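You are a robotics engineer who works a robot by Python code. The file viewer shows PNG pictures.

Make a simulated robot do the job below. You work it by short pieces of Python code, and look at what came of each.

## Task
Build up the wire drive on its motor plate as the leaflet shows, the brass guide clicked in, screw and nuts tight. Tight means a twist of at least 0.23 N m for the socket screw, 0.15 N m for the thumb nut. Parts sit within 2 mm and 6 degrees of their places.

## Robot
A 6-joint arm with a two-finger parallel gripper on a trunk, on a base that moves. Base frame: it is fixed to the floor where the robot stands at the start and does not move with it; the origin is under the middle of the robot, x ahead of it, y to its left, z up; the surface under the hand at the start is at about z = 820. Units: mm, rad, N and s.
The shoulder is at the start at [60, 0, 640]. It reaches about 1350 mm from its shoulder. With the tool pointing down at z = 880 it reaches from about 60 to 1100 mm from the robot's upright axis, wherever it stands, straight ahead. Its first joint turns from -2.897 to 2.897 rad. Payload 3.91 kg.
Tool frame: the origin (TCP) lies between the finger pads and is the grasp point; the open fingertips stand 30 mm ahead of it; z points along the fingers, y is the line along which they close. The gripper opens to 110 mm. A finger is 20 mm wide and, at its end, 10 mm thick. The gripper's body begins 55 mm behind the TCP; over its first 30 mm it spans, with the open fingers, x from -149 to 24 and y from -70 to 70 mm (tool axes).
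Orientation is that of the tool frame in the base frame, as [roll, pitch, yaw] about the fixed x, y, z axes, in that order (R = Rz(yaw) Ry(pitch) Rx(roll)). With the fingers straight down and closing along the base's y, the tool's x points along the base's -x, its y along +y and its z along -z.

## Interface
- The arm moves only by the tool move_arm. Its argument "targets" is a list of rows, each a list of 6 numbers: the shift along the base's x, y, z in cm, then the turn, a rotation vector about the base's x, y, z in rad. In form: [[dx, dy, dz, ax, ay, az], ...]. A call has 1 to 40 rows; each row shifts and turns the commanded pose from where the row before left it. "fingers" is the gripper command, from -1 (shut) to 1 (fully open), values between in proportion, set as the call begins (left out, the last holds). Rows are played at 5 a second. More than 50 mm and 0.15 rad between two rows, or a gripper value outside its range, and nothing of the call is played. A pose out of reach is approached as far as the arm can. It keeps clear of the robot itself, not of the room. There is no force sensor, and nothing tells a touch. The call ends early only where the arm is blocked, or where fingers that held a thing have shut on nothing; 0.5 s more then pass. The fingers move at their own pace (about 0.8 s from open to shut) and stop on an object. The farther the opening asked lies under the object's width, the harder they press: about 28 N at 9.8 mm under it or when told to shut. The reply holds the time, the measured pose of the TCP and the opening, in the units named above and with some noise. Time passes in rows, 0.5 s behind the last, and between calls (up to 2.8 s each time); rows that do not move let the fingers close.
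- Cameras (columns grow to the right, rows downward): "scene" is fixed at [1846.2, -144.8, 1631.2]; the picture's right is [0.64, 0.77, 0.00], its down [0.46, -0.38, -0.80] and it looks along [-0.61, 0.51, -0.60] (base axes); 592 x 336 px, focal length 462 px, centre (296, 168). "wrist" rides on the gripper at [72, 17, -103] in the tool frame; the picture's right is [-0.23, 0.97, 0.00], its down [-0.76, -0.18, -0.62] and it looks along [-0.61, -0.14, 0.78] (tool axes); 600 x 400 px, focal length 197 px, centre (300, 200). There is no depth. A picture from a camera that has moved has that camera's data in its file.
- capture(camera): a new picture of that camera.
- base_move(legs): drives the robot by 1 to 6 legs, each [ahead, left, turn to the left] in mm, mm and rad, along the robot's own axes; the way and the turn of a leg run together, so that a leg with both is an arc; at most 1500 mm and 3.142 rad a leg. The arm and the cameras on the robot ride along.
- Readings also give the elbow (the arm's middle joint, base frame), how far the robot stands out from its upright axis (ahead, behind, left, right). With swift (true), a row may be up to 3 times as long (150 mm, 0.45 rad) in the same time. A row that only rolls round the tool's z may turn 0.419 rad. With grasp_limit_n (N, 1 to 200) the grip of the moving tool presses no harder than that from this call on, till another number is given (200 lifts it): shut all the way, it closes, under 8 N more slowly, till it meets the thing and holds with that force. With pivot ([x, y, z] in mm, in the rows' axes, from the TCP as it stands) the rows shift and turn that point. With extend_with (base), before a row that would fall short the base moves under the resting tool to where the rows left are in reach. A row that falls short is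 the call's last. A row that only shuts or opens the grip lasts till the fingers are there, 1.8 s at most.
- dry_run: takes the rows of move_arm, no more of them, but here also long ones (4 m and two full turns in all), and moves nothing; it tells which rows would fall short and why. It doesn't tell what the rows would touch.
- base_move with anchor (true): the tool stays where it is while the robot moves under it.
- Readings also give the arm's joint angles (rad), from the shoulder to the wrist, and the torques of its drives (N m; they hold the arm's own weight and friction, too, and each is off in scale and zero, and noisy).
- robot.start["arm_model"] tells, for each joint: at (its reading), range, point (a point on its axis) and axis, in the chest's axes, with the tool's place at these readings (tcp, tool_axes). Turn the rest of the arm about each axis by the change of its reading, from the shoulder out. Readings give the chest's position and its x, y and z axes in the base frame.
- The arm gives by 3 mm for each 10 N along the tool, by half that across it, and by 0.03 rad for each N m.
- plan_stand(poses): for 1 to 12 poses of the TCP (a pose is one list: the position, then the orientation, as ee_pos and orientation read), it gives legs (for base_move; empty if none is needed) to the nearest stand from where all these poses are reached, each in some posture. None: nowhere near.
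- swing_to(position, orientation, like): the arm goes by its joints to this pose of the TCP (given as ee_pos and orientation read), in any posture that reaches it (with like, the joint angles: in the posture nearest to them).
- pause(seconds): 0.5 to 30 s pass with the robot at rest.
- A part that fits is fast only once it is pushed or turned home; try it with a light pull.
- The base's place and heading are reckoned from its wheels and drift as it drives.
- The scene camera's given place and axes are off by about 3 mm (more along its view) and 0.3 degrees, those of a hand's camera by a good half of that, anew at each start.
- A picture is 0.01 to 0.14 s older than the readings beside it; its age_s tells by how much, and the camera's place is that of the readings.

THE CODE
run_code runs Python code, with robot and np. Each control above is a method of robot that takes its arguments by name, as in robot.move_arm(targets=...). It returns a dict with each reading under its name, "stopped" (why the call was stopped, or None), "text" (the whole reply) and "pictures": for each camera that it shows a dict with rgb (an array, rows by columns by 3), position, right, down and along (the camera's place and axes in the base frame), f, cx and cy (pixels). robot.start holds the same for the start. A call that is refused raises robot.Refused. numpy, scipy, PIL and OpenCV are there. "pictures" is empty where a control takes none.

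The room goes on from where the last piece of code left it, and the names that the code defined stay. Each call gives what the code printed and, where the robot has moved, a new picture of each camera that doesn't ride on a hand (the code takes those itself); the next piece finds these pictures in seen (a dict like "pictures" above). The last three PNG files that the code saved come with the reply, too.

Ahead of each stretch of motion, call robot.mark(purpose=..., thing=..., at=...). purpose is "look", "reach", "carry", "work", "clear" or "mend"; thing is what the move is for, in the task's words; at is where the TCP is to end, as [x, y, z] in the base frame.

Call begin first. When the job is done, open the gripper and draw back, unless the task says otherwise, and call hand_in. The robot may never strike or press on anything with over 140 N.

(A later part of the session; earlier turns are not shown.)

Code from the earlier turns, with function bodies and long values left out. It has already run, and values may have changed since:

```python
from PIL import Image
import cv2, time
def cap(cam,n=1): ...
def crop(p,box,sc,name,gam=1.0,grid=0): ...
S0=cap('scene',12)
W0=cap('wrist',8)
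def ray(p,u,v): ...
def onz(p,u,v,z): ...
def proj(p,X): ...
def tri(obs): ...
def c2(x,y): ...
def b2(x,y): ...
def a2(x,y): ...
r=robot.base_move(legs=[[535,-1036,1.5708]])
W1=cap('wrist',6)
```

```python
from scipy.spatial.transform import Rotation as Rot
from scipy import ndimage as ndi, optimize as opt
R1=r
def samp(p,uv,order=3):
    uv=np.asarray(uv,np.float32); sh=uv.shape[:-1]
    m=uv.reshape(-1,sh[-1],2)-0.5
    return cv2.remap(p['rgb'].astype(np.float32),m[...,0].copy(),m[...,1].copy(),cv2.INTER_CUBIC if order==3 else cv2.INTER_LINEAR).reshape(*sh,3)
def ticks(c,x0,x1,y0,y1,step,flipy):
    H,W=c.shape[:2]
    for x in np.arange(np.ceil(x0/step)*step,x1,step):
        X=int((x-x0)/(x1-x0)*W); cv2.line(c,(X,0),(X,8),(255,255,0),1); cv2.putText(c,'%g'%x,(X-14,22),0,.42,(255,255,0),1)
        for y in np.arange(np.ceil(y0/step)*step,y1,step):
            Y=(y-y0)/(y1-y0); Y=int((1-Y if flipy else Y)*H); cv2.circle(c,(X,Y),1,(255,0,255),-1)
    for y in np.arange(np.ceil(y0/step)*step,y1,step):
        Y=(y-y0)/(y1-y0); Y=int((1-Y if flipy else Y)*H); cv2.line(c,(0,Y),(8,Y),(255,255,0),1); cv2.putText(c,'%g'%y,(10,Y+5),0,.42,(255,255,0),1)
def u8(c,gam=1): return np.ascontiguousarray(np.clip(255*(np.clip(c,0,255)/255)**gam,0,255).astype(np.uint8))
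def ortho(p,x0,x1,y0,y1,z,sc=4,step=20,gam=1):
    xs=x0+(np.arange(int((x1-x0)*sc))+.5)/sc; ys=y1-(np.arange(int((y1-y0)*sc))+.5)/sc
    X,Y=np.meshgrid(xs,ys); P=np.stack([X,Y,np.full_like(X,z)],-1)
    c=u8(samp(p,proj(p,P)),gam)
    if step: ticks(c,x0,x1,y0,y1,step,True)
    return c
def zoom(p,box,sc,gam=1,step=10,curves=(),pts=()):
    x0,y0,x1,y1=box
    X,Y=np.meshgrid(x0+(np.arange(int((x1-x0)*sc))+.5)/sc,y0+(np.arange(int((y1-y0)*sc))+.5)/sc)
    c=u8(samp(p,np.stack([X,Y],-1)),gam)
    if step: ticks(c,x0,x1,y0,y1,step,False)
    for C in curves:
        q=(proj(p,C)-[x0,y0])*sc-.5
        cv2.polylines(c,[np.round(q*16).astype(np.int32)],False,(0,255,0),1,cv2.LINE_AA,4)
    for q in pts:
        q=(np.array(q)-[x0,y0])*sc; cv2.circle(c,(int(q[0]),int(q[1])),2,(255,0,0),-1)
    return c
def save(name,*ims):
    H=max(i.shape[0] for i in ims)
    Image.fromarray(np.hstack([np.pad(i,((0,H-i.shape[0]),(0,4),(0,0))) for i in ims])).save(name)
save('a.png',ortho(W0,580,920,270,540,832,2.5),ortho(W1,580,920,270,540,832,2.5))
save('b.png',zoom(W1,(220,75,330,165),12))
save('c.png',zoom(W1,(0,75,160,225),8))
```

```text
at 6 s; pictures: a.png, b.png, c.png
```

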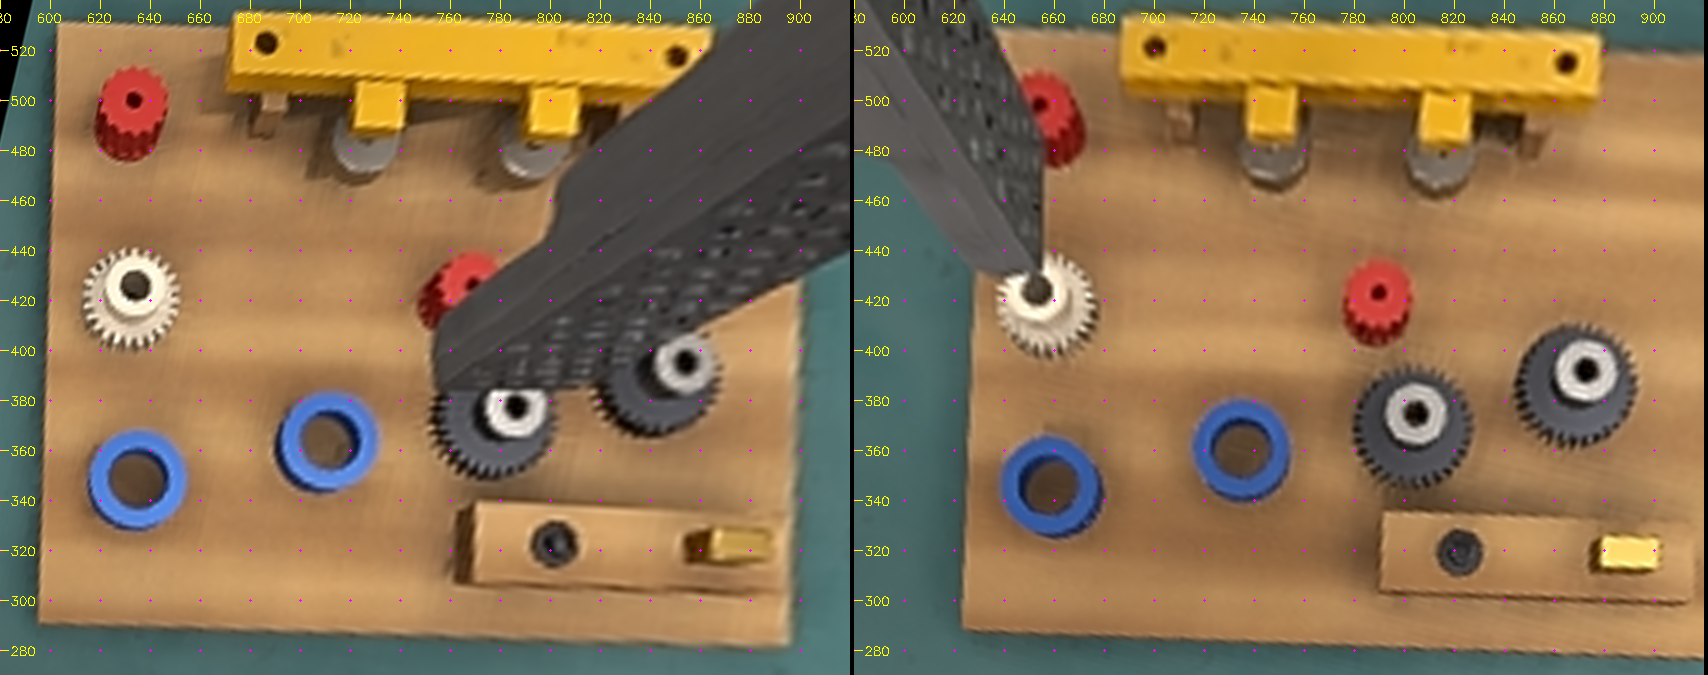

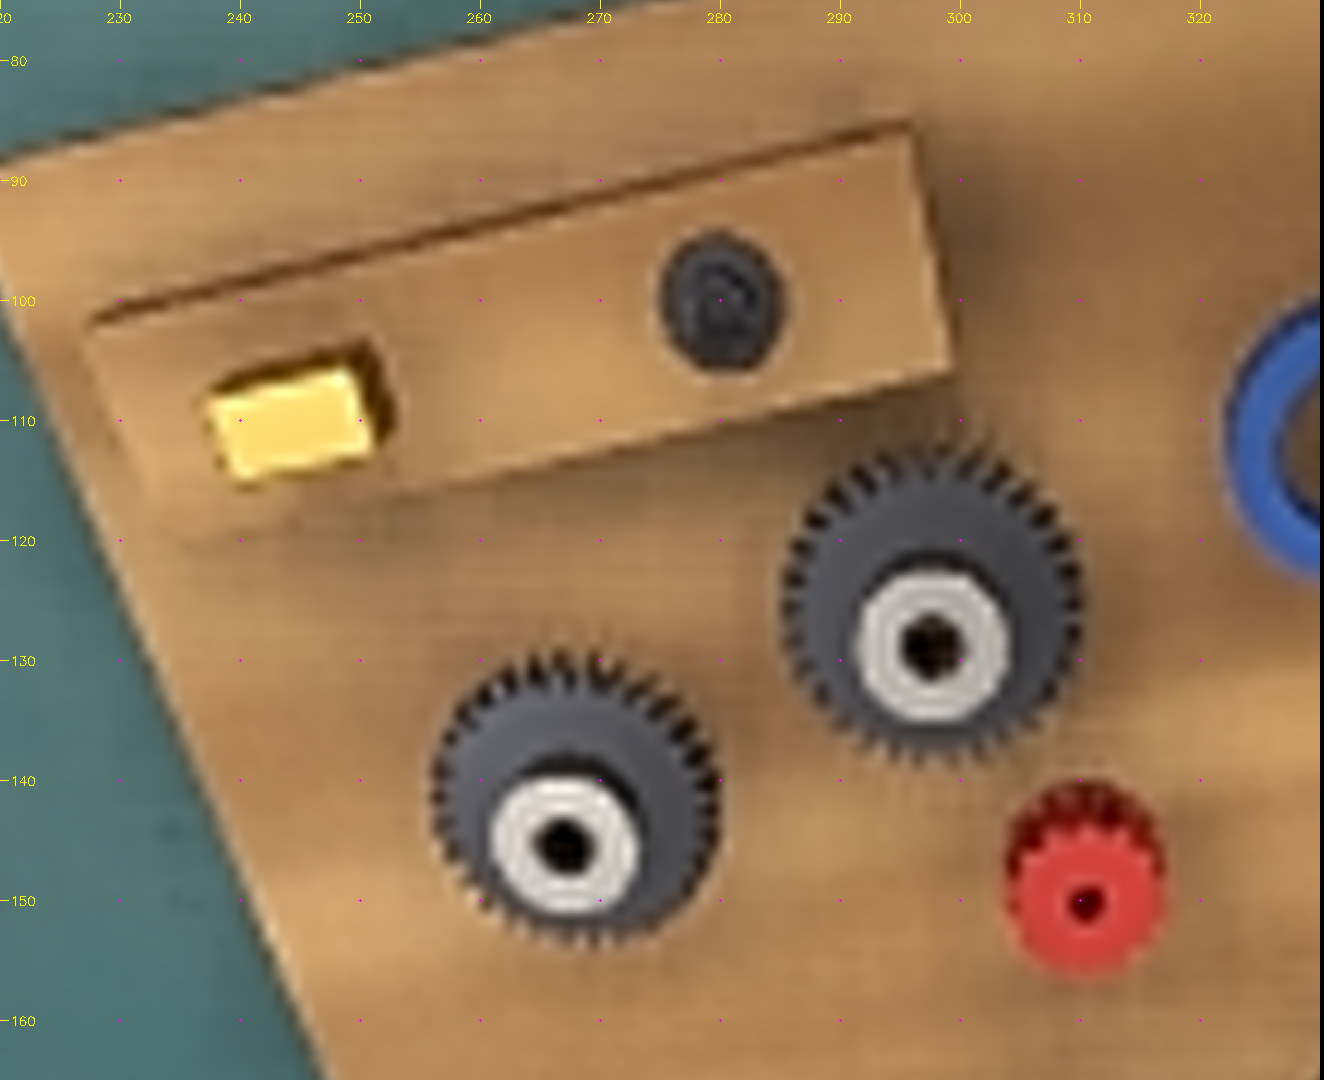

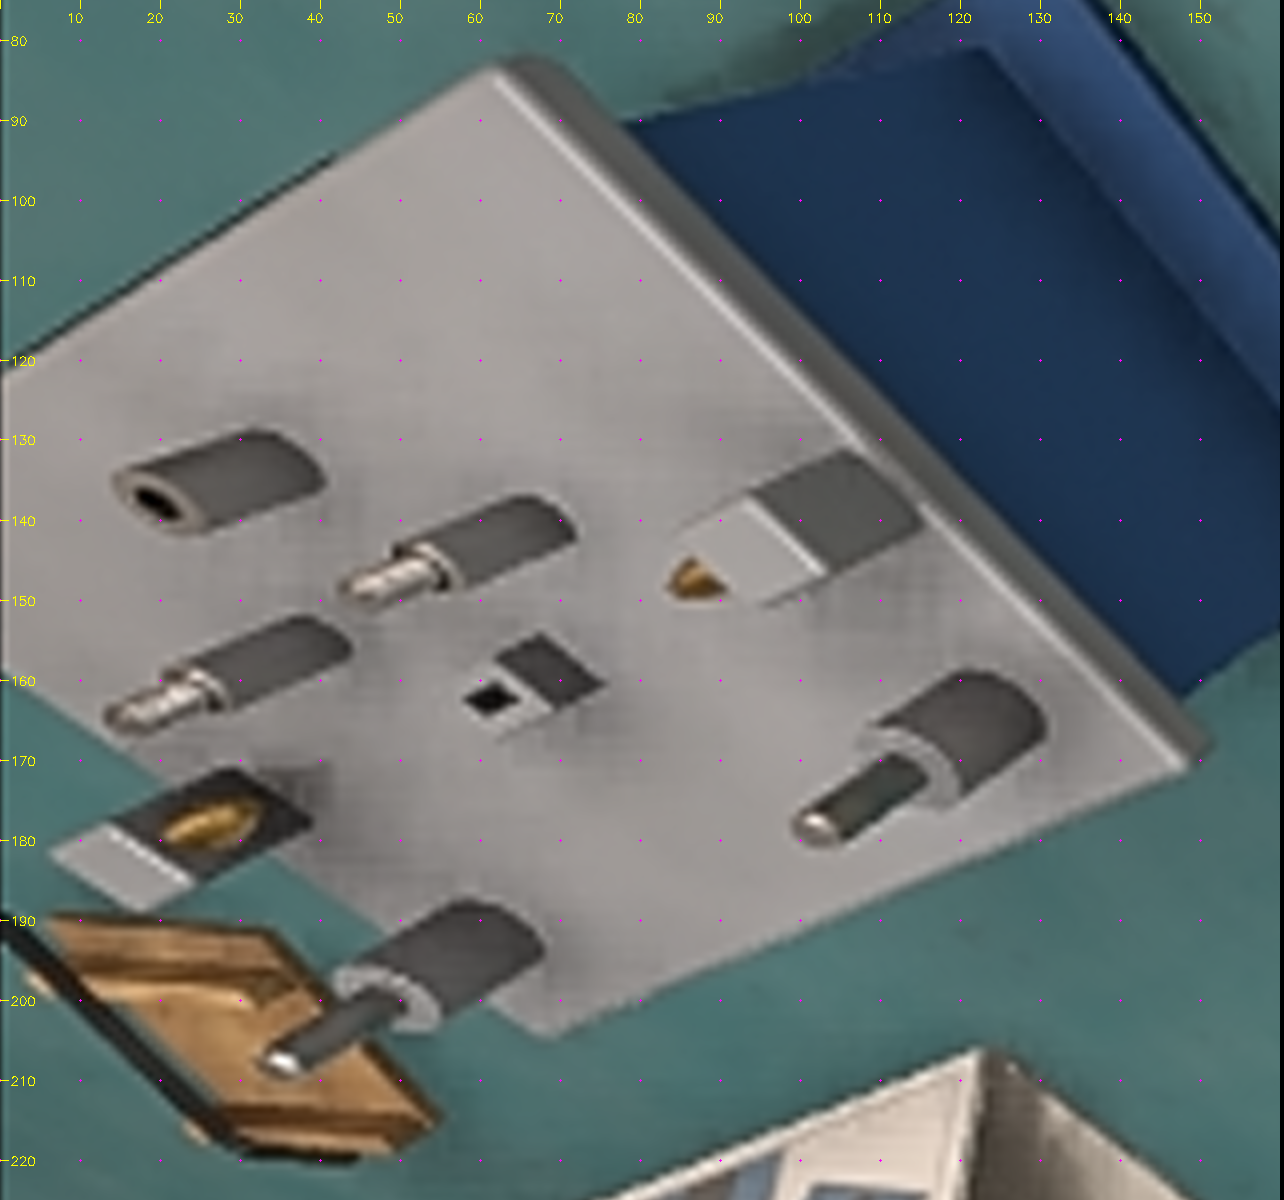

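```python
D=np.diag([-1.,1,-1])
def Rz(a): return Rot.from_rotvec([0,0,a]).as_matrix()
def RT(deg): return Rz(np.radians(deg))@D
def fing(w): return float(np.clip(2*w/110-1,-1,1))
cmdP=np.array(R1['ee_pos'],float); cmdR=Rot.from_euler('xyz',[np.pi,0,-1.585]).as_matrix()
LOG=[]; V={'1':W1}; W1['r']=R1; W1['cmdP']=cmdP.copy(); W1['cmdR']=cmdR.copy()
def Rm(r): return Rot.from_euler('xyz',r['orientation']).as_matrix()
def report(r):
    e=Rot.from_matrix(Rm(r)@cmdR.T).as_rotvec()
    print('t',r['clock'],'cmd',cmdP,'err',np.array(r['ee_pos'])-cmdP,'mrad',e*1e3,'open',r['opening'],'q7',r['joint angles'][6],'tq',r['joint torques'],r['stopped'] or '')
    ex=[l for l in r['text'].split('\n') if l.split(':')[0] not in ('clock','ee_pos','orientation','opening','joint angles','joint torques','elbow','robot x, y, heading','stands out','chest position','chest axes')]
    if ex: print('   !!',ex)
def play(rows,w=None,quiet=False,**kw):
    global cmdP,cmdR,last
    rows=np.array(rows,float).reshape(-1,6)
    t=rows.copy(); t[:,:3]/=10
    if w is not None: kw['fingers']=fing(w)
    r=robot.move_arm(targets=t.tolist(),**kw)
    for q in rows:
        cmdP=cmdP+q[:3]; cmdR=Rot.from_rotvec(q[3:]).as_matrix()@cmdR
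    last={k:v for k,v in r.items() if k!='pictures'}
    LOG.append((last,cmdP.copy(),cmdR.copy()))
    if not quiet or r['stopped']: report(r)
    return last
def plan(wps,v=45,om=0.14,P0=None,R0=None,vend=None):
    # wps: list of (P, R or rotvec or None); one eased, corner-rounded path
    P=cmdP.copy() if P0 is None else np.array(P0,float); R=cmdR.copy() if R0 is None else R0
    K=[np.r_[P,0,0,0]]; Rs=[R]; segs=[]
    for Pn,Rn in wps:
        if Rn is None: rv=np.zeros(3)
        elif np.ndim(Rn)==1: rv=np.array(Rn,float)
        else: rv=Rot.from_matrix(Rn@R.T).as_rotvec()
        Pn=np.array(Pn,float); L=max(np.linalg.norm(Pn-P)/v,np.linalg.norm(rv)/om,1e-6)
        segs.append((P,R,Pn-P,rv,L)); P=Pn; R=Rot.from_rotvec(rv).as_matrix()@R
    T=sum(s[4] for s in segs)
    n=2
    while True:
        wt=np.minimum(1,np.minimum((np.arange(n)+.6)/2.2,(n-np.arange(n)-.4)/2.2))
        if T*wt.max()/wt.sum()<=1: break
        n+=1
    ss=np.cumsum(wt)/wt.sum()*T; out=[]; Pp,Rp=segs[0][0],segs[0][1]
    for s in ss:
        for k,sg in enumerate(segs):
            if s<=sg[4]+1e-9 or k==len(segs)-1: break
            s-=sg[4]
        f=min(1,s/sg[4]); Pn=sg[0]+f*sg[2]; Rn=Rot.from_rotvec(sg[3]*f).as_matrix()@sg[1]
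        out.append(np.r_[Pn-Pp,Rot.from_matrix(Rn@Rp.T).as_rotvec()]); Pp,Rp=Pn,Rn
    return np.array(out)
def go(wps,w=None,v=45,om=0.14,**kw):
    return play(plan(wps,v,om),w,**kw)
def look(name,n=6):
    p=cap('wrist',n); p['r']=last; p['cmdP']=cmdP.copy(); p['cmdR']=cmdR.copy(); V[name]=p
    C=np.stack([p['right'],p['down'],p['along']],1)
    print(name,'cam in cmd tool',cmdR.T@(p['position']-cmdP),Rot.from_matrix(cmdR.T@C).as_rotvec()*1e3,'| in read tool',Rm(last).T@(p['position']-last['ee_pos']),Rot.from_matrix(Rm(last).T@C).as_rotvec()*1e3)
    return p
g=onz(W1,244.3,110.3,864); print(g)
robot.mark(purpose='reach',thing='brass guide',at=[g[0],g[1],884])
go([([850,316,1000],RT(35))],w=36)
p=look('2'); save('a.png',zoom(p,(0,0,600,260),3,step=0))
go([([g[0],g[1],925],RT(-2))])
p=look('3'); save('b.png',zoom(p,(0,0,600,260),3,step=0))
```

```text
[880.11 313.08 864.  ]
t 9.0 cmd [ 850.  316. 1000.] err [ 0.2 -0.5  1.8] mrad [-2.45  0.73 -0.27] open 35.8 q7 1.262 tq [0.63, -28.66, 1.08, -21.19, 0.09, -0.06, -0.38] 
   !! ["joints allow a turn about the tool's z of: [1.745, -4.189]"]
2 cam in cmd tool [  71.89   16.4  -105.2 ] [-477.19 -604.76 1724.5 ] | in read tool [  71.98   16.74 -103.28] [-480.15 -604.77 1724.55]
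t 10.7 cmd [880.11 313.08 925.  ] err [ 1.09 -0.88  1.2 ] mrad [0.66 1.98 2.31] open 35.8 q7 1.859 tq [2.0, -26.83, 2.53, -20.28, 0.21, 0.13, -0.36] 
   !! ["joints allow a turn about the tool's z of: [1.047, -4.712]"]
3 cam in cmd tool [  73.18   15.08 -105.1 ] [-478.68 -603.63 1722.17] | in read tool [  74.47   16.15 -103.74] [-479.5  -606.32 1723.85]
at 11 s; pictures: scene, a.png, b.png
```

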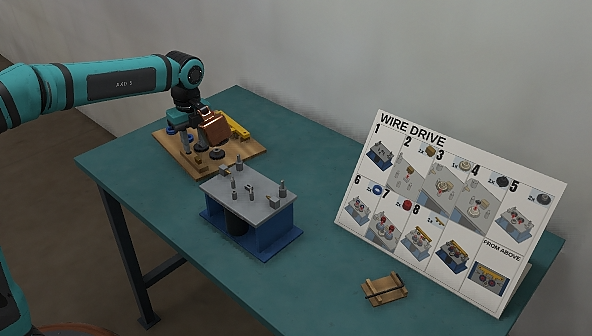

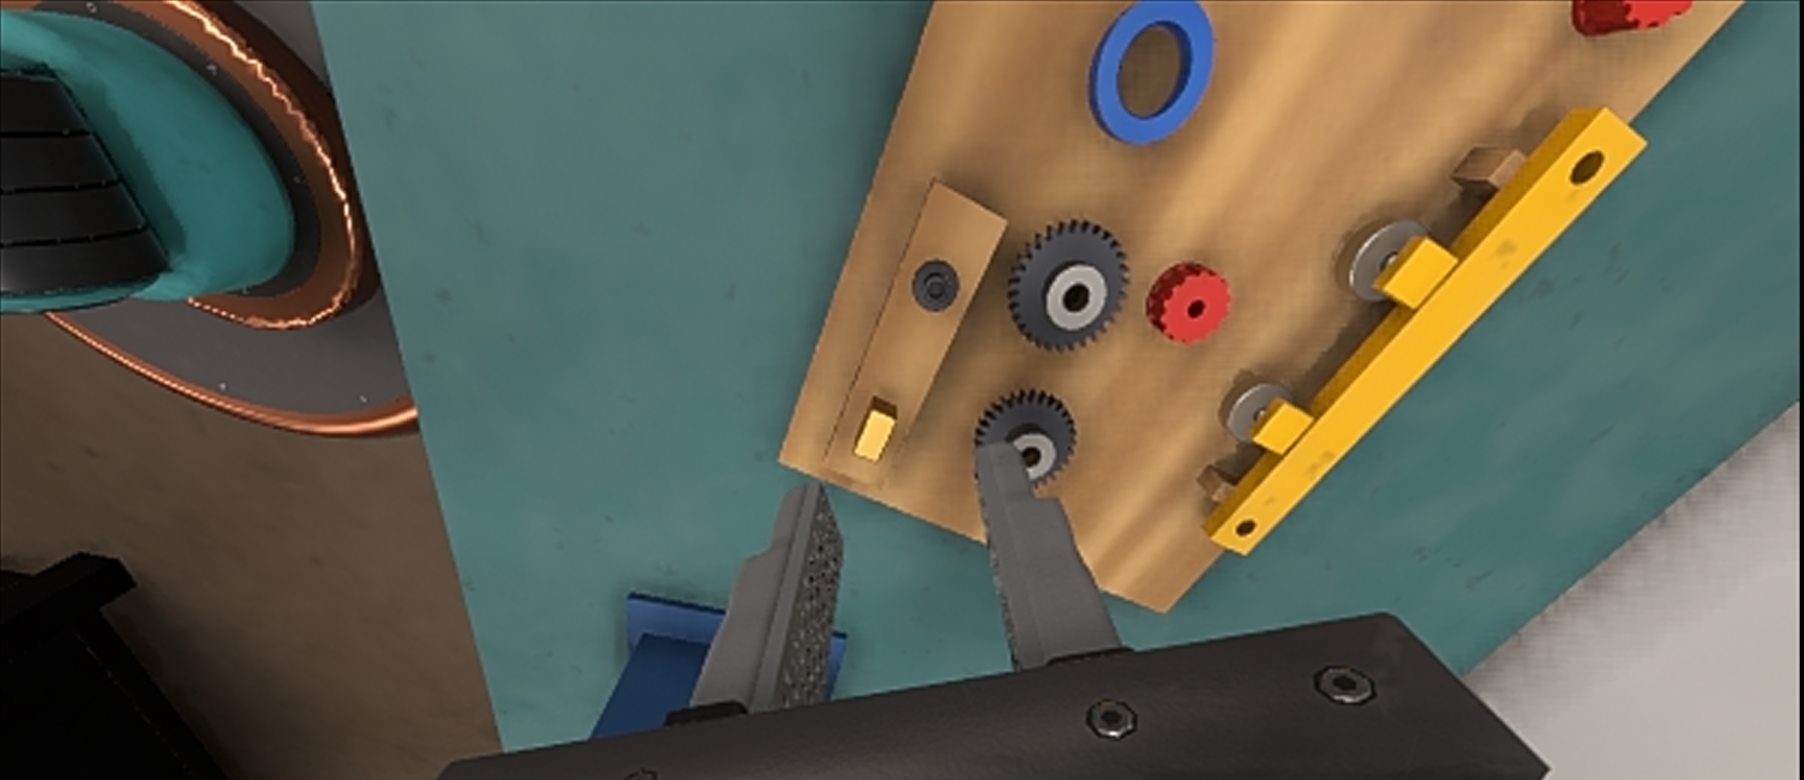

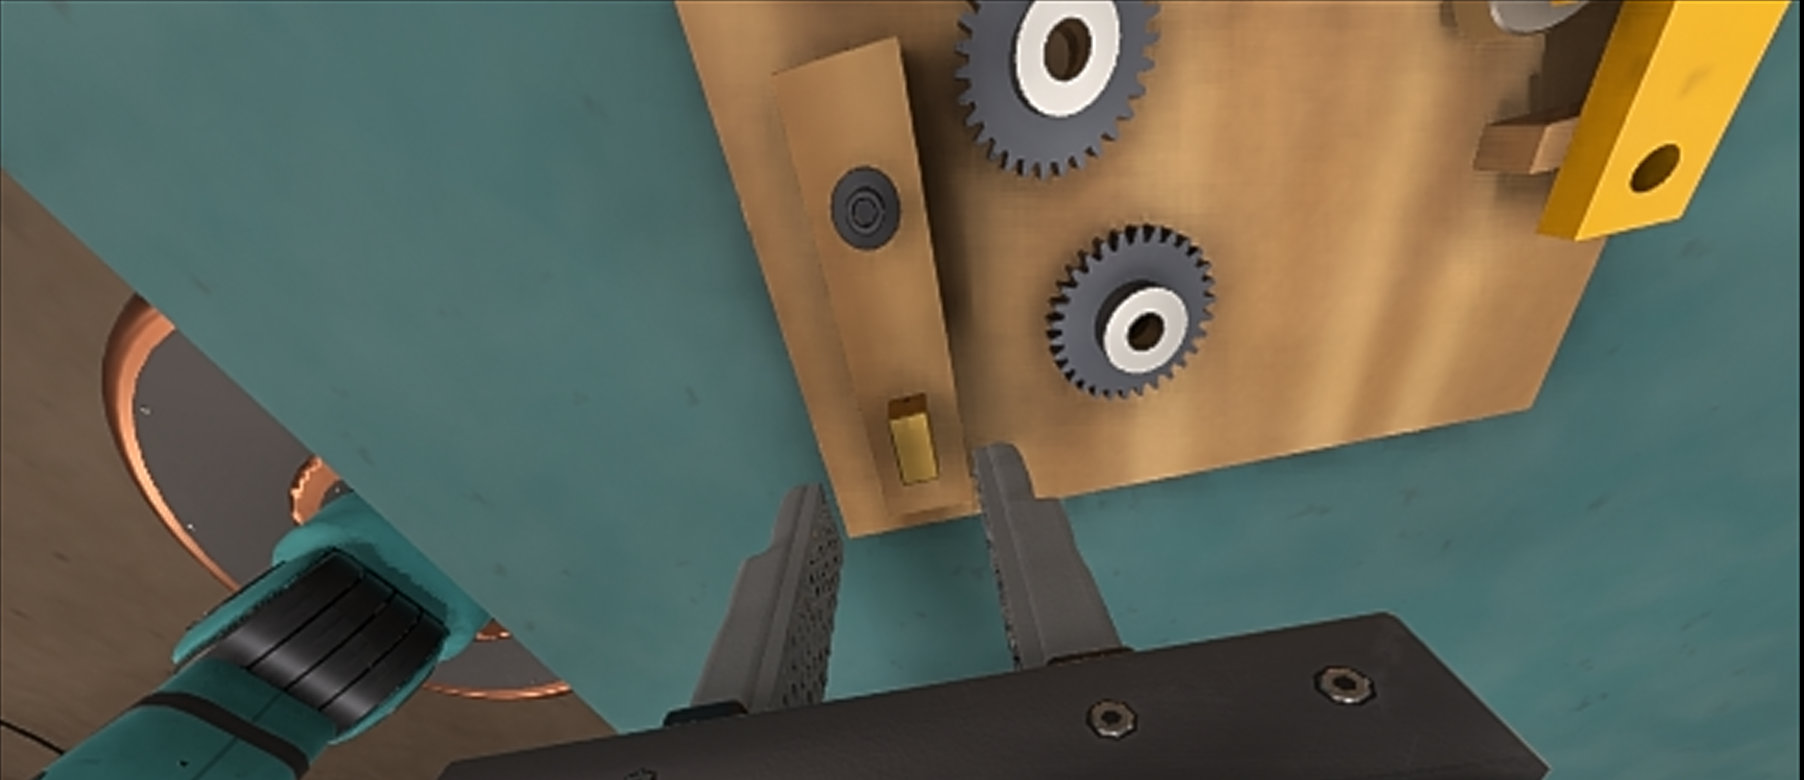

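```python
p=V['3']
save('a.png',zoom(p,(240,120,370,235),10,0.8))
save('b.png',zoom(p,(270,50,310,90),20,0.6,5),zoom(V['2'],(295,78,330,113),20,0.6,5))
```

```text
at 11 s; pictures: a.png, b.png
```

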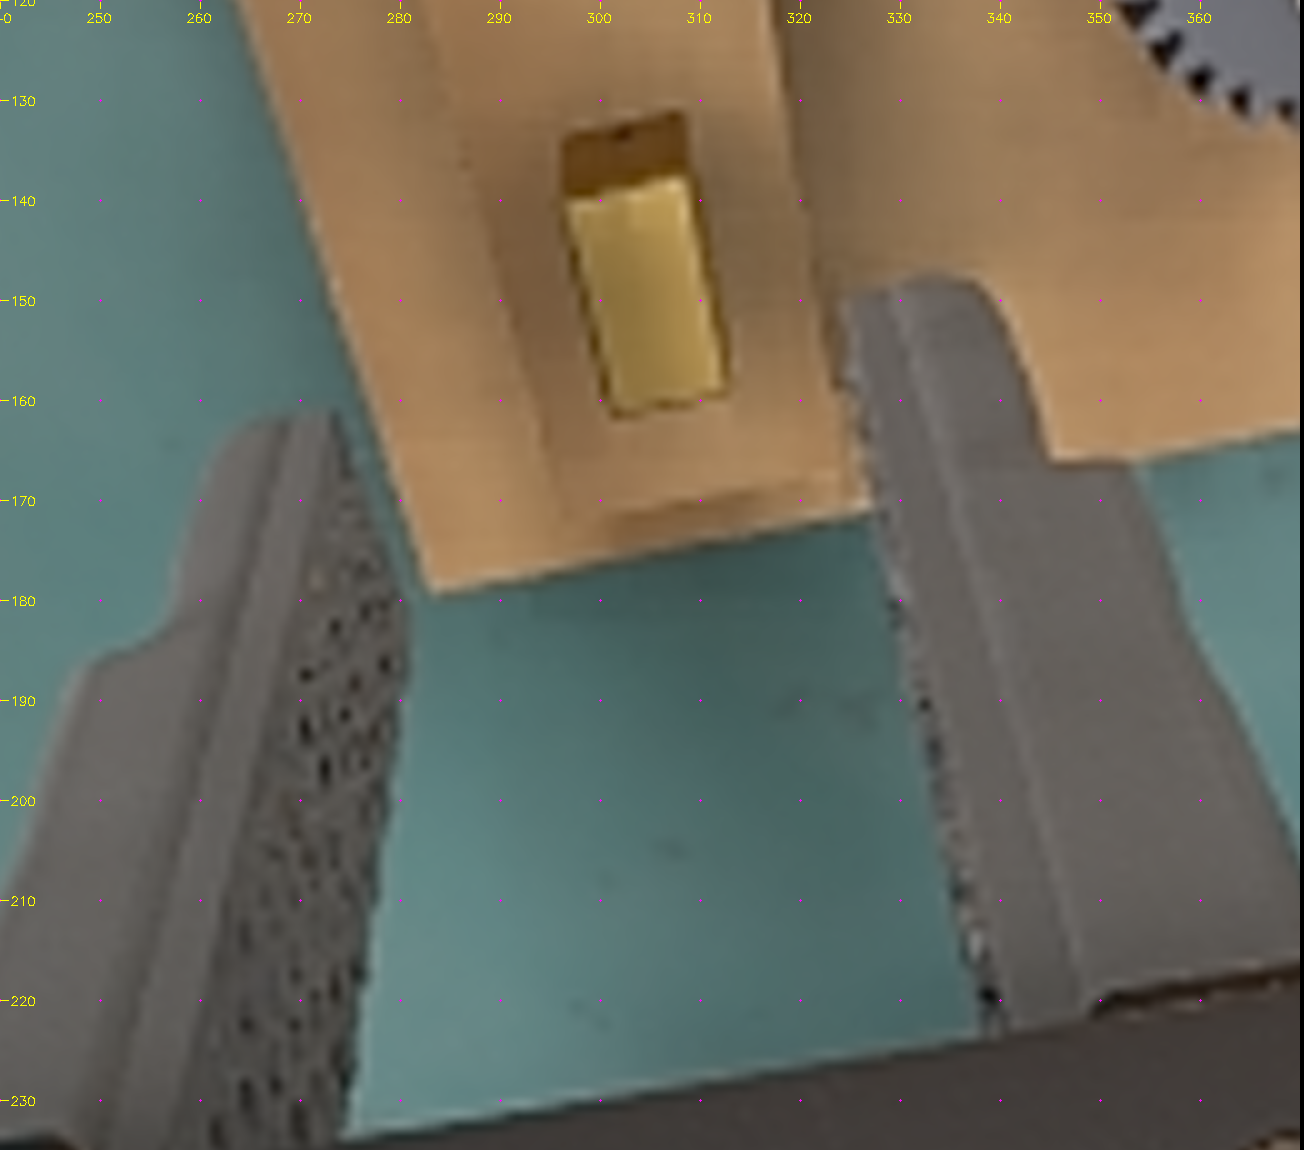

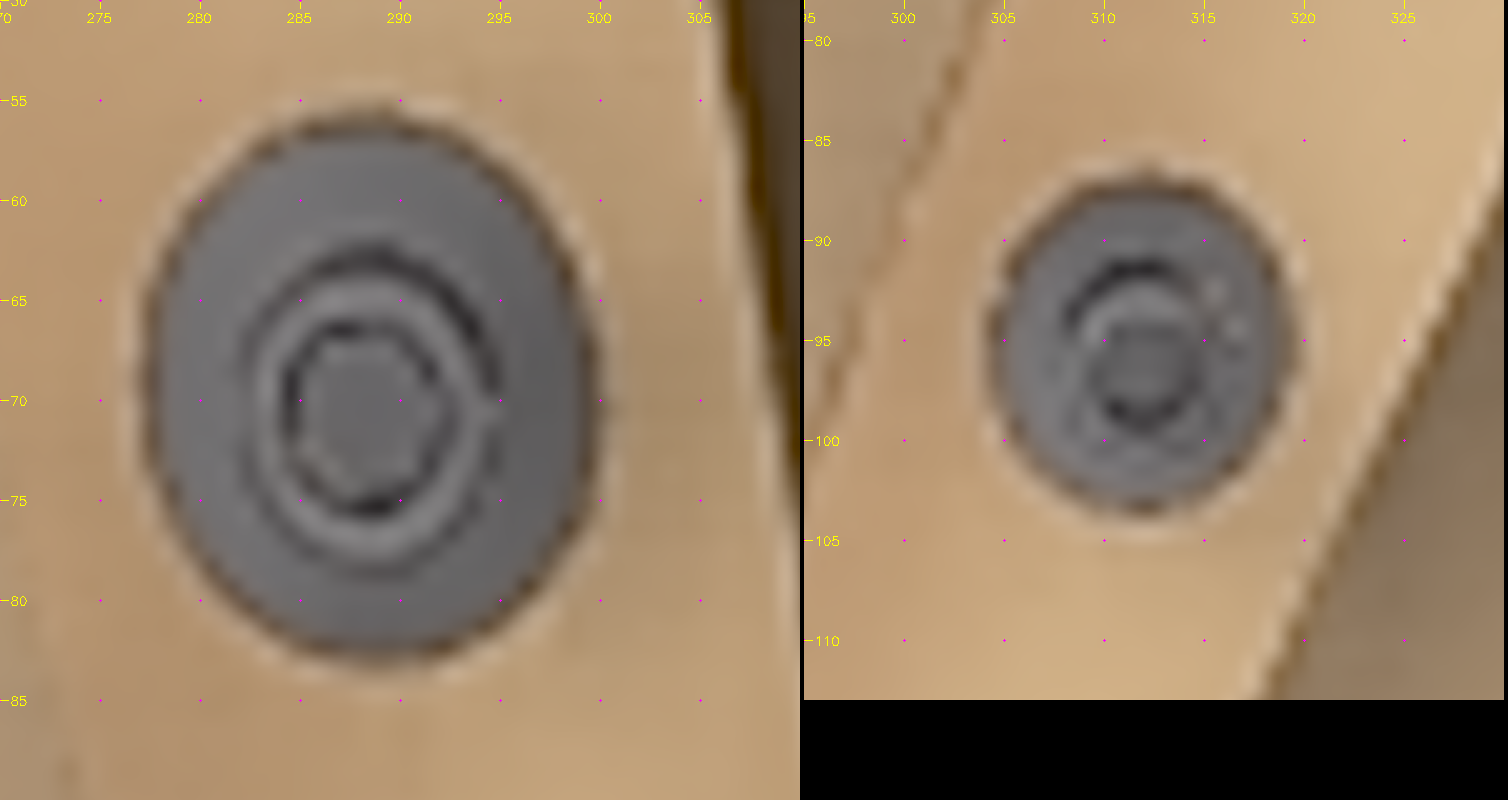

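```python
PAR={}; PRI={}; FIX=set(); PRIM={}; BL={}
def par(n,v,s=None):
    PAR[n]=float(v); PRI[n]=(float(v),s if s else 20.)
def pars(pre,s=None,**kw):
    for k,v in kw.items():
        if isinstance(v,tuple): par(pre+k,*v)
        else: par(pre+k,v,s)
def Cm(p):
    C=np.stack([p['right'],p['down'],p['along']],1); U,_,Vt=np.linalg.svd(C); return U@Vt
W0['r']=robot.start
XgP=np.array([72.3,17.0,-103.3]); XgR=Rot.from_matrix([Rm(p['r']).T@Cm(p) for p in [W0]+list(V.values())]).mean().as_matrix()
def rv(a): return cv2.Rodrigues(np.asarray(a,float))[0]
HE=['he%d'%i for i in range(6)]+['f']
for i in range(3): par('he%d'%i,0,2.); par('he%d'%(i+3),0,3.5)
par('f',196.7,0.1)
def addview(n):
    p=V[n]; Rc=Cm(p)@XgR.T; Pc=p['position']-Rc@XgP
    p['P0']=(Pc+np.array(p['r']['ee_pos']))/2; p['R0']=Rot.from_matrix([Rc,Rm(p['r'])]).mean().as_matrix(); p['Pc']=Pc; p['Rc']=Rc
    for i in range(3): par('v%s_%d'%(n,i),0,.45); par('v%s_%d'%(n,i+3),0,1.3)
    m=np.ones((400,600),np.uint8); w=p['r']['opening']; c=camT(PAR)
    for s in (-1,1):
        B=np.array([[x,s*y,z] for x in (-11.5,11.5) for y,z in ((w/2-1.2,31.5),(w/2+11.5,31.5),(w/2+17,10),(w/2-1.2,-58),(w/2+19,-58))])
        cv2.fillConvexPoly(m,cv2.convexHull(proj(c,B).astype(np.int32)),0)
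    cv2.fillPoly(m,[np.array([[30,400],[105,300],[145,242],[475,192],[530,245],[600,330],[600,400]],np.int32)],0)
    m[:3]=0;m[:,:3]=0;m[:,-3:]=0
    p['mask']=m
def vp(n): return ['v%s_%d'%(n,i) for i in range(6)]
def tool(n,Q=None):
    Q=Q or PAR; a=np.array([Q[k] for k in vp(n)]); return V[n]['P0']+a[:3], rv(a[3:]*1e-3)@V[n]['R0']
def mk(P,C,f,rgb=None): return dict(position=P,right=C[:,0],down=C[:,1],along=C[:,2],f=f,cx=300.,cy=200.,rgb=rgb)
def he(Q):
    h=np.array([Q[k] for k in HE[:6]]); return XgP+h[:3], rv(h[3:]*1e-3)@XgR
def camT(Q=None,n=None):
    Q=Q or PAR; return mk(*he(Q),Q['f'],V[n]['rgb'] if n else None)
def cam(n,Q=None):
    Q=Q or PAR; P,R=tool(n,Q); a,b=he(Q); return mk(P+R@a,R@b,Q['f'],V[n]['rgb'])
class Tr(dict):
    def __init__(s,d): super().__init__(d); s.used=set()
    def __getitem__(s,k): s.used.add(k); return super().__getitem__(k)
_cc={}
def ev(e,Q):
    if not isinstance(e,str): return e
    if e not in _cc: _cc[e]=compile(e,'e','eval')
    co=_cc[e]
    return eval(co,{'np':np,'cosd':lambda a:np.cos(np.radians(a)),'sind':lambda a:np.sin(np.radians(a))},{k:Q[k] for k in co.co_names if k in Q})
def frame(fr,Q):
    if fr is None: return np.zeros(3),np.eye(3)
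    a=[ev(e,Q) for e in fr]; R=rv([0,0,np.radians(a[3])]) if len(a)>3 else np.eye(3)
    if len(a)>4: R=rv([a[4]*1e-3,a[5]*1e-3,0])@R
    return np.array(a[:3],float),R
def circle(fr,x,y,z,r,a0=0,a1=360,n=36,rel=False):
    def F(Q,c,dt=0):
        O,R=frame(fr,Q); C=np.array([ev(x,Q),ev(y,Q),ev(z,Q)],float); a=np.radians(a0+(a1-a0)*((np.arange(n)+.5)/n+dt))
        if rel: d=R.T@(c['position']-O)-C; a=a+np.arctan2(d[1],d[0])
        return O+(C+ev(r,Q)*np.stack([np.cos(a),np.sin(a),0*a],1))@R.T
    return F
def line(fr,A,B,n=10,m=.12):
    def F(Q,c,dt=0):
        O,R=frame(fr,Q); a=np.array([ev(e,Q) for e in A],float); b=np.array([ev(e,Q) for e in B],float)
        return O+(a+(np.linspace(m,1-m,n)+dt)[:,None]*(b-a))@R.T
    return F
def sil(fr,x,y,z0,z1,r,side,n=8,m=.15):
    def F(Q,c,dt=0):
        O,R=frame(fr,Q); C=np.array([ev(x,Q),ev(y,Q),0.]); d=R.T@(c['position']-O)-C; rr=ev(r,Q)
        a=np.arctan2(d[1],d[0])+side*np.arccos(min(1,rr/np.hypot(d[0],d[1]))); t=np.linspace(m,1-m,n)+dt
        za,zb=ev(z0,Q),ev(z1,Q)
        return O+(C+np.stack([rr*np.cos(a)+0*t,rr*np.sin(a)+0*t,za+t*(zb-za)],1))@R.T
    return F
def prim(name,F,intool=False,pol=0,sig=.3,thr=6,nomask=False): PRIM[name]=dict(F=F,intool=intool,pol=pol,sig=sig,thr=thr,nomask=nomask)
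def pc(name,n,Q): return camT(Q,n) if PRIM[name]['intool'] else cam(n,Q)
def measure(name,n,rng=2.):
    pr=PRIM[name]; Q=Tr(PAR); c=pc(name,n,Q); X=pr['F'](Q,c); u=proj(c,X); t=proj(c,pr['F'](Q,c,1e-3))-u
    t/=np.linalg.norm(t,axis=1)[:,None]+1e-12; nr=np.stack([t[:,1],-t[:,0]],1)
    ok=(u[:,0]>1)&(u[:,0]<598)&(u[:,1]>1)&(u[:,1]<398)&((X-c['position'])@c['along']>10)
    ui=np.clip(np.nan_to_num(u),0,[599,399]).astype(int)
    if not pr['nomask']: ok&=V[n]['mask' if pr['intool'] or 'mask2' not in V[n] else 'mask2'][ui[:,1],ui[:,0]]>0
    BL.pop((name,n),None)
    if ok.sum()<2: return
    s=np.arange(-rng-2,rng+2.01,.1); u=np.clip(u,-50,700)
    I=np.mean([samp(c,u[:,None]+o*t[:,None]+s[None,:,None]*nr[:,None]) for o in (-.4,0,.4)],0)
    G=ndi.gaussian_filter1d(I,4.5,axis=1,order=1)*10
    g=np.linalg.norm(G,axis=2)/1.73 if not pr['pol'] else pr['pol']*G.mean(2)
    pk=np.zeros_like(g,bool); pk[:,1:-1]=(g[:,1:-1]>g[:,:-2])&(g[:,1:-1]>=g[:,2:]); pk&=abs(s)<=rng
    sc=np.where(pk,g*np.exp(-.5*(s/rng)**2),-1); k=sc.argmax(1); ar=np.arange(len(k)); ok&=(sc[ar,k]>0)&(g[ar,k]>pr['thr'])
    k=np.clip(k,1,len(s)-2); a,b,cc=g[ar,k-1],g[ar,k],g[ar,k+1]; off=s[k]+.1*.5*(a-cc)/(a-2*b+cc-1e-9)
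    if ok.sum()<2: return
    sp=np.linalg.norm(np.gradient(u,axis=0),axis=1)
    BL[(name,n)]=dict(e=(u+off[:,None]*nr)[ok],nr=nr[ok],ok=ok,used=sorted(Q.used),w=(np.sqrt(np.clip(sp/2.5,.02,1))/pr['sig'])[ok])
def resid(key,Q):
    b=BL[key]; c=pc(*key,Q); u=proj(c,PRIM[key[0]]['F'](Q,c))[b['ok']]; return ((u-b['e'])*b['nr']).sum(1)
SIG={}
def solve(free=None,it=3,cs=1.5):
    names=[k for k in PAR if k not in FIX] if free is None else list(free); ix={k:i for i,k in enumerate(names)}
    for _ in range(it):
        H=np.diag([1/PRI[k][1]**2 for k in names]); g=np.array([(PAR[k]-PRI[k][0])/PRI[k][1]**2 for k in names])
        for key,b in BL.items():
            us=[k for k in b['used'] if k in ix]
            if not us: continue
            r0=resid(key,PAR); J=[]
            for k in us:
                PAR[k]+=1e-3; J.append((resid(key,PAR)-r0)/1e-3); PAR[k]-=1e-3
            J=np.array(J).T; w=b['w']**2/(1+(r0/PRIM[key[0]]['sig']/cs)**2); ii=[ix[k] for k in us]
            H[np.ix_(ii,ii)]+=J.T@(J*w[:,None]); g[ii]+=J.T@(w*r0)
        d=np.linalg.solve(H,-g)
        for k,x in zip(names,d): PAR[k]+=x
    SIG.update(zip(names,np.sqrt(np.diag(np.linalg.inv(H)))))
def P_(*pre): return [k for k in PRIM if k.startswith(pre)]
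def fit(keys,free=None,rngs=(3,2,1.2,1.)):
    for rg in rngs:
        for k in keys: measure(*k,rg)
        solve(free,3,max(1.5,rg*1.5))
def show(*pre): print('  '.join('%s=%.2f(%.2f)'%(k,PAR[k],SIG.get(k,0)) for k in PAR if k.startswith(pre)))
def over(n,names,box,sc,gam=.8,pts=True,step=10):
    im=zoom(cam(n),box,sc,gam,step)
    for nm in names:
        c=pc(nm,n,PAR); q=(proj(c,PRIM[nm]['F'](PAR,c))-box[:2])*sc-.5
        cv2.polylines(im,[np.round(np.clip(q,-9e3,9e3)*16).astype(np.int32)],False,(0,255,0),1,cv2.LINE_AA,4)
        if pts and (nm,n) in BL:
            for e in (BL[(nm,n)]['e']-box[:2])*sc: cv2.circle(im,(int(e[0]),int(e[1])),1,(255,0,255),-1)
    return im
def rect(name,fr,x0,x1,y0,y1,z,n=10,**kw):
    C=[(x0,y0,z),(x1,y0,z),(x1,y1,z),(x0,y1,z)]
    for i,s in enumerate('SENW'): prim(name+s,line(fr,C[i],C[(i+1)%4],n),**kw)
for n in V: addview(n)
def T3(*o):
    X,e=tri([(cam(n),u,v) for n,u,v in o]); print(X,np.round(e,2).tolist()); return X
g1=T3(('1',297.6,128.8),('2',1076/3,297/3),('3',1067/3,48/3))
g2=T3(('1',267,145.4),('2',1031/3,457/3),('3',1145.5/3,330.5/3))
ah=T3(('1',863/3,577/3),('2',1246/3,527/3),('3',1655/3,168/3))
ah1=T3(('1',1073/3,541/3),('2',1586/3,167/3))
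rd=T3(('1',310.5,150.2),('2',1195/3,309/3))
sw=T3(('1',280.1,100.1),('2',312,95.3),('3',288.6,69.8))
tc=T3(('1',649/3,269/3),('2',779/3,461/3),('3',283,179.5))
gd=T3(('1',244.3,110.3),('2',874/3,436/3),('3',304.7,150))
c=camT(PAR,'3'); w=35.8
save('a.png',zoom(c,(240,130,370,235),10,.8,curves=[np.array([[10,s*w/2,-30],[10,s*w/2,30],[-10,s*w/2,30],[-10,s*w/2,-30]]) for s in (-1,1)]))
c=camT(PAR,'1'); w=110
cv=[np.array([[10,s*w/2,-30],[10,s*w/2,30],[-10,s*w/2,30],[-10,s*w/2,-30]]) for s in (-1,1)]
save('b.png',zoom(c,(170,160,250,250),9,.8,curves=cv),zoom(c,(370,125,450,215),9,.8,curves=cv))
```

```text
[804.44 372.06 843.32] [[0.39, 0.62], [-0.88, -0.14], [-0.28, 0.42]]
[868.22 385.48 853.76] [[0.24, 0.89], [-0.93, -0.09], [-0.65, -0.53]]
[856.   487.02 872.36] [[0.1, 0.21], [-1.18, 0.34], [1.69, -2.12]]
[710.99 487.08 879.41] [[-0.2, 0.22], [0.12, -0.72]]
[788.24 397.1  889.37] [[-0.13, 0.1], [0.06, -0.31]]
[822.12 318.22 840.31] [[0.17, 0.6], [-1.07, -0.27], [0.38, -0.43]]
[924.84 278.53 831.01] [[-0.04, 0.94], [-0.83, -0.05], [-0.27, -0.86]]
[882.97 315.25 859.52] [[-0.12, 0.7], [-0.66, -0.07], [-0.3, -0.91]]
at 11 s; pictures: a.png, b.png
```

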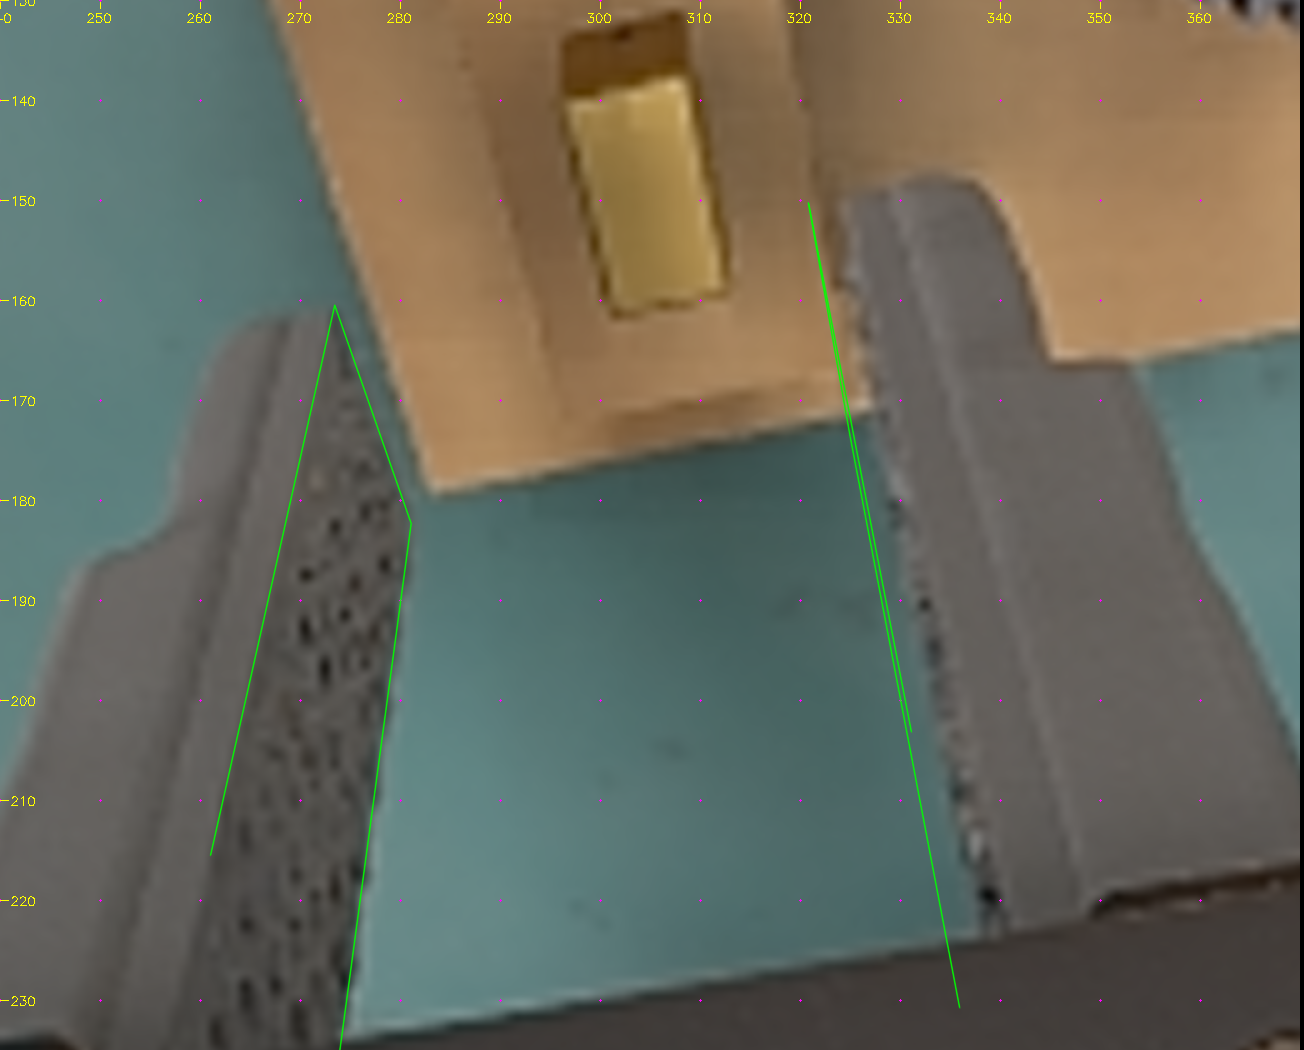

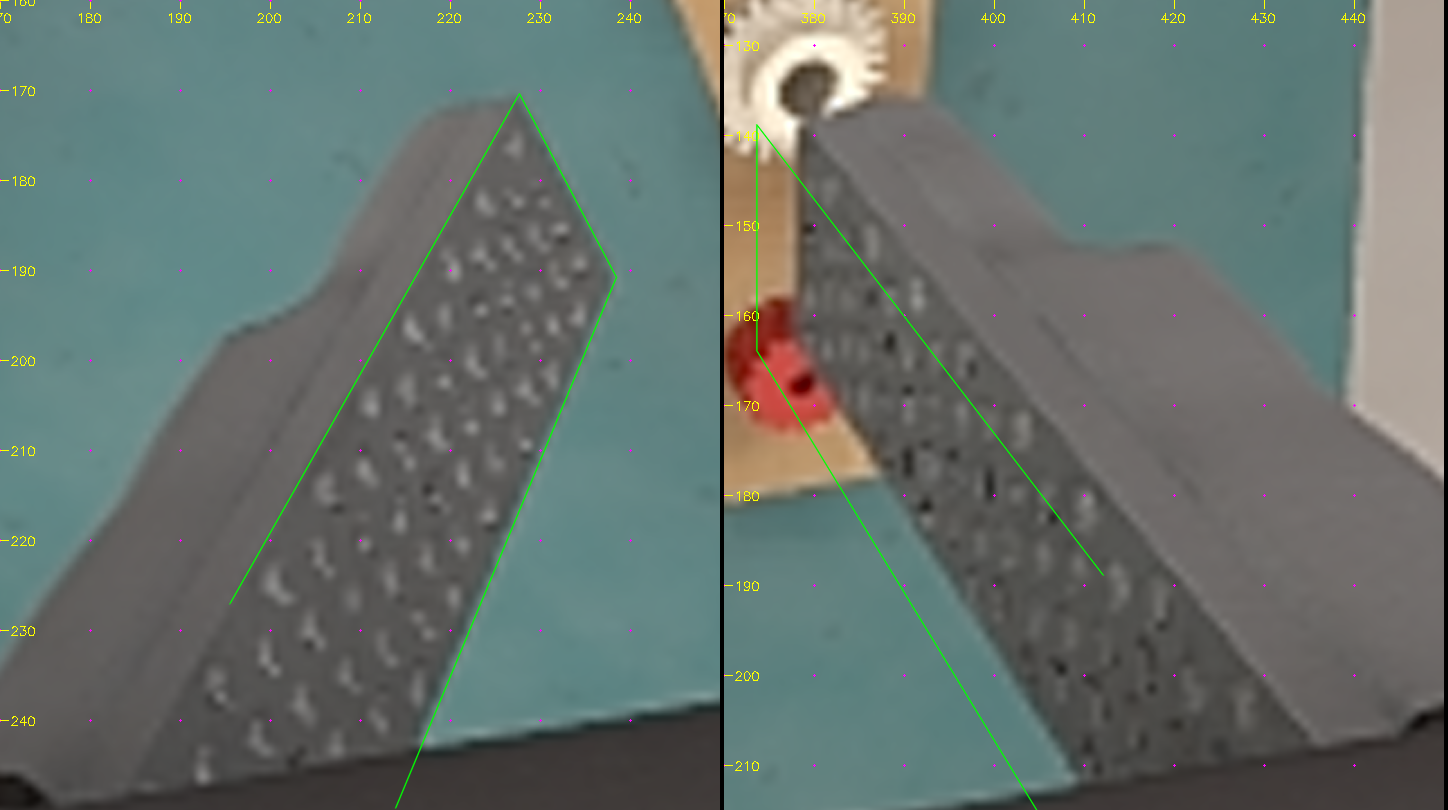

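```python
def proj(p,X):
    d=np.asarray(X,float)-p['position']; z=d@p['along']; a=(d@p['right'])/z; b=(d@p['down'])/z
    s=1+p.get('k1',0)*np.minimum(a*a+b*b,5)
    return np.stack([p['cx']+p['f']*a*s,p['cy']+p['f']*b*s],-1)
def ray(p,u,v):
    a0=(u-p['cx'])/p['f']; b0=(v-p['cy'])/p['f']; a,b=a0,b0
    for _ in range(15):
        s=1+p.get('k1',0)*(a*a+b*b); a,b=a0/s,b0/s
    d=p['along']+p['right']*a+p['down']*b
    return np.array(p['position'],float),d/np.linalg.norm(d)
def mk(P,C,Q,rgb=None): return dict(position=P,right=C[:,0],down=C[:,1],along=C[:,2],f=Q['f'],cx=Q['ccx'],cy=Q['ccy'],k1=Q['k1']*1e-3,rgb=rgb)
def camT(Q=None,n=None):
    Q=Q or PAR; return mk(*he(Q),Q,V[n]['rgb'] if n else None)
def cam(n,Q=None):
    Q=Q or PAR; P,R=tool(n,Q); a,b=he(Q); return mk(P+R@a,R@b,Q,V[n]['rgb'])
par('f',196.7,3); par('k1',0,30); par('ccx',300,1); par('ccy',200,1)
def straight(p,a,b,n=25):
    a=np.array(a)/3;b=np.array(b)/3; t=(b-a)/np.linalg.norm(b-a); nr=np.array([t[1],-t[0]]); u=a+np.linspace(.04,.96,n)[:,None]*(b-a)
    s=np.arange(-5,5.01,.05); I=np.mean([samp(p,u[:,None]+o*t+s[None,:,None]*nr) for o in (-2,-1,0,1,2)],0)
    g=np.linalg.norm(ndi.gaussian_filter1d(I,10,axis=1,order=1),axis=2); o=s[g.argmax(1)]
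    x=np.linspace(-1,1,n); print(np.polyfit(x,o,2),np.round(o-np.polyval(np.polyfit(x,o,1),x),1))
straight(W0,(954,161),(1465,36)); straight(W0,(517,191),(840,695)); straight(V['2'],(312,0),(505,750)); straight(V['3'],(0,165),(615,735)); straight(V['3'],(1060,497),(1532,407))
```

```text
[ 0.01  0.06 -0.17] [ 0.   0.1  0.  -0.  -0.  -0.1 -0.1  0.  -0.   0.1 -0.  -0.   0.   0.   0.1 -0.  -0.1 -0.  -0.   0.1 -0.1 -0.  -0.   0.   0.1]
[ 0.03  0.5  -0.27] [ 0.1 -0.   0.  -0.1 -0.   0.   0.   0.  -0.  -0.  -0.   0.   0.  -0.  -0.  -0.1  0.   0.  -0.   0.   0.  -0.   0.   0.   0. ]
[ 0.1   0.16 -0.67] [ 0.1  0.1 -0.   0.  -0.1 -0.  -0.1 -0.  -0.1 -0.   0.1 -0.  -0.1 -0.1 -0.  -0.1  0.   0.   0.1  0.   0.1  0.   0.1 -0.  -0. ]
[-0.51  0.58  0.59] [-0.2 -0.1 -0.1 -0.1 -0.1 -0.2  0.1 -0.  -0.   0.1  0.   0.1  0.   0.2  0.1  0.2  0.2  0.2  0.2  0.2  0.2  0.2  0.2 -2.1  0.4]
[ 0.02 -0.08 -0.42] [-0.   0.   0.   0.   0.   0.  -0.  -0.  -0.  -0.1 -0.   0.   0.  -0.  -0.   0.   0.1 -0.   0.  -0.   0.   0.  -0.1  0.   0. ]
at 11 s; pictures: none, as the robot has not moved
```

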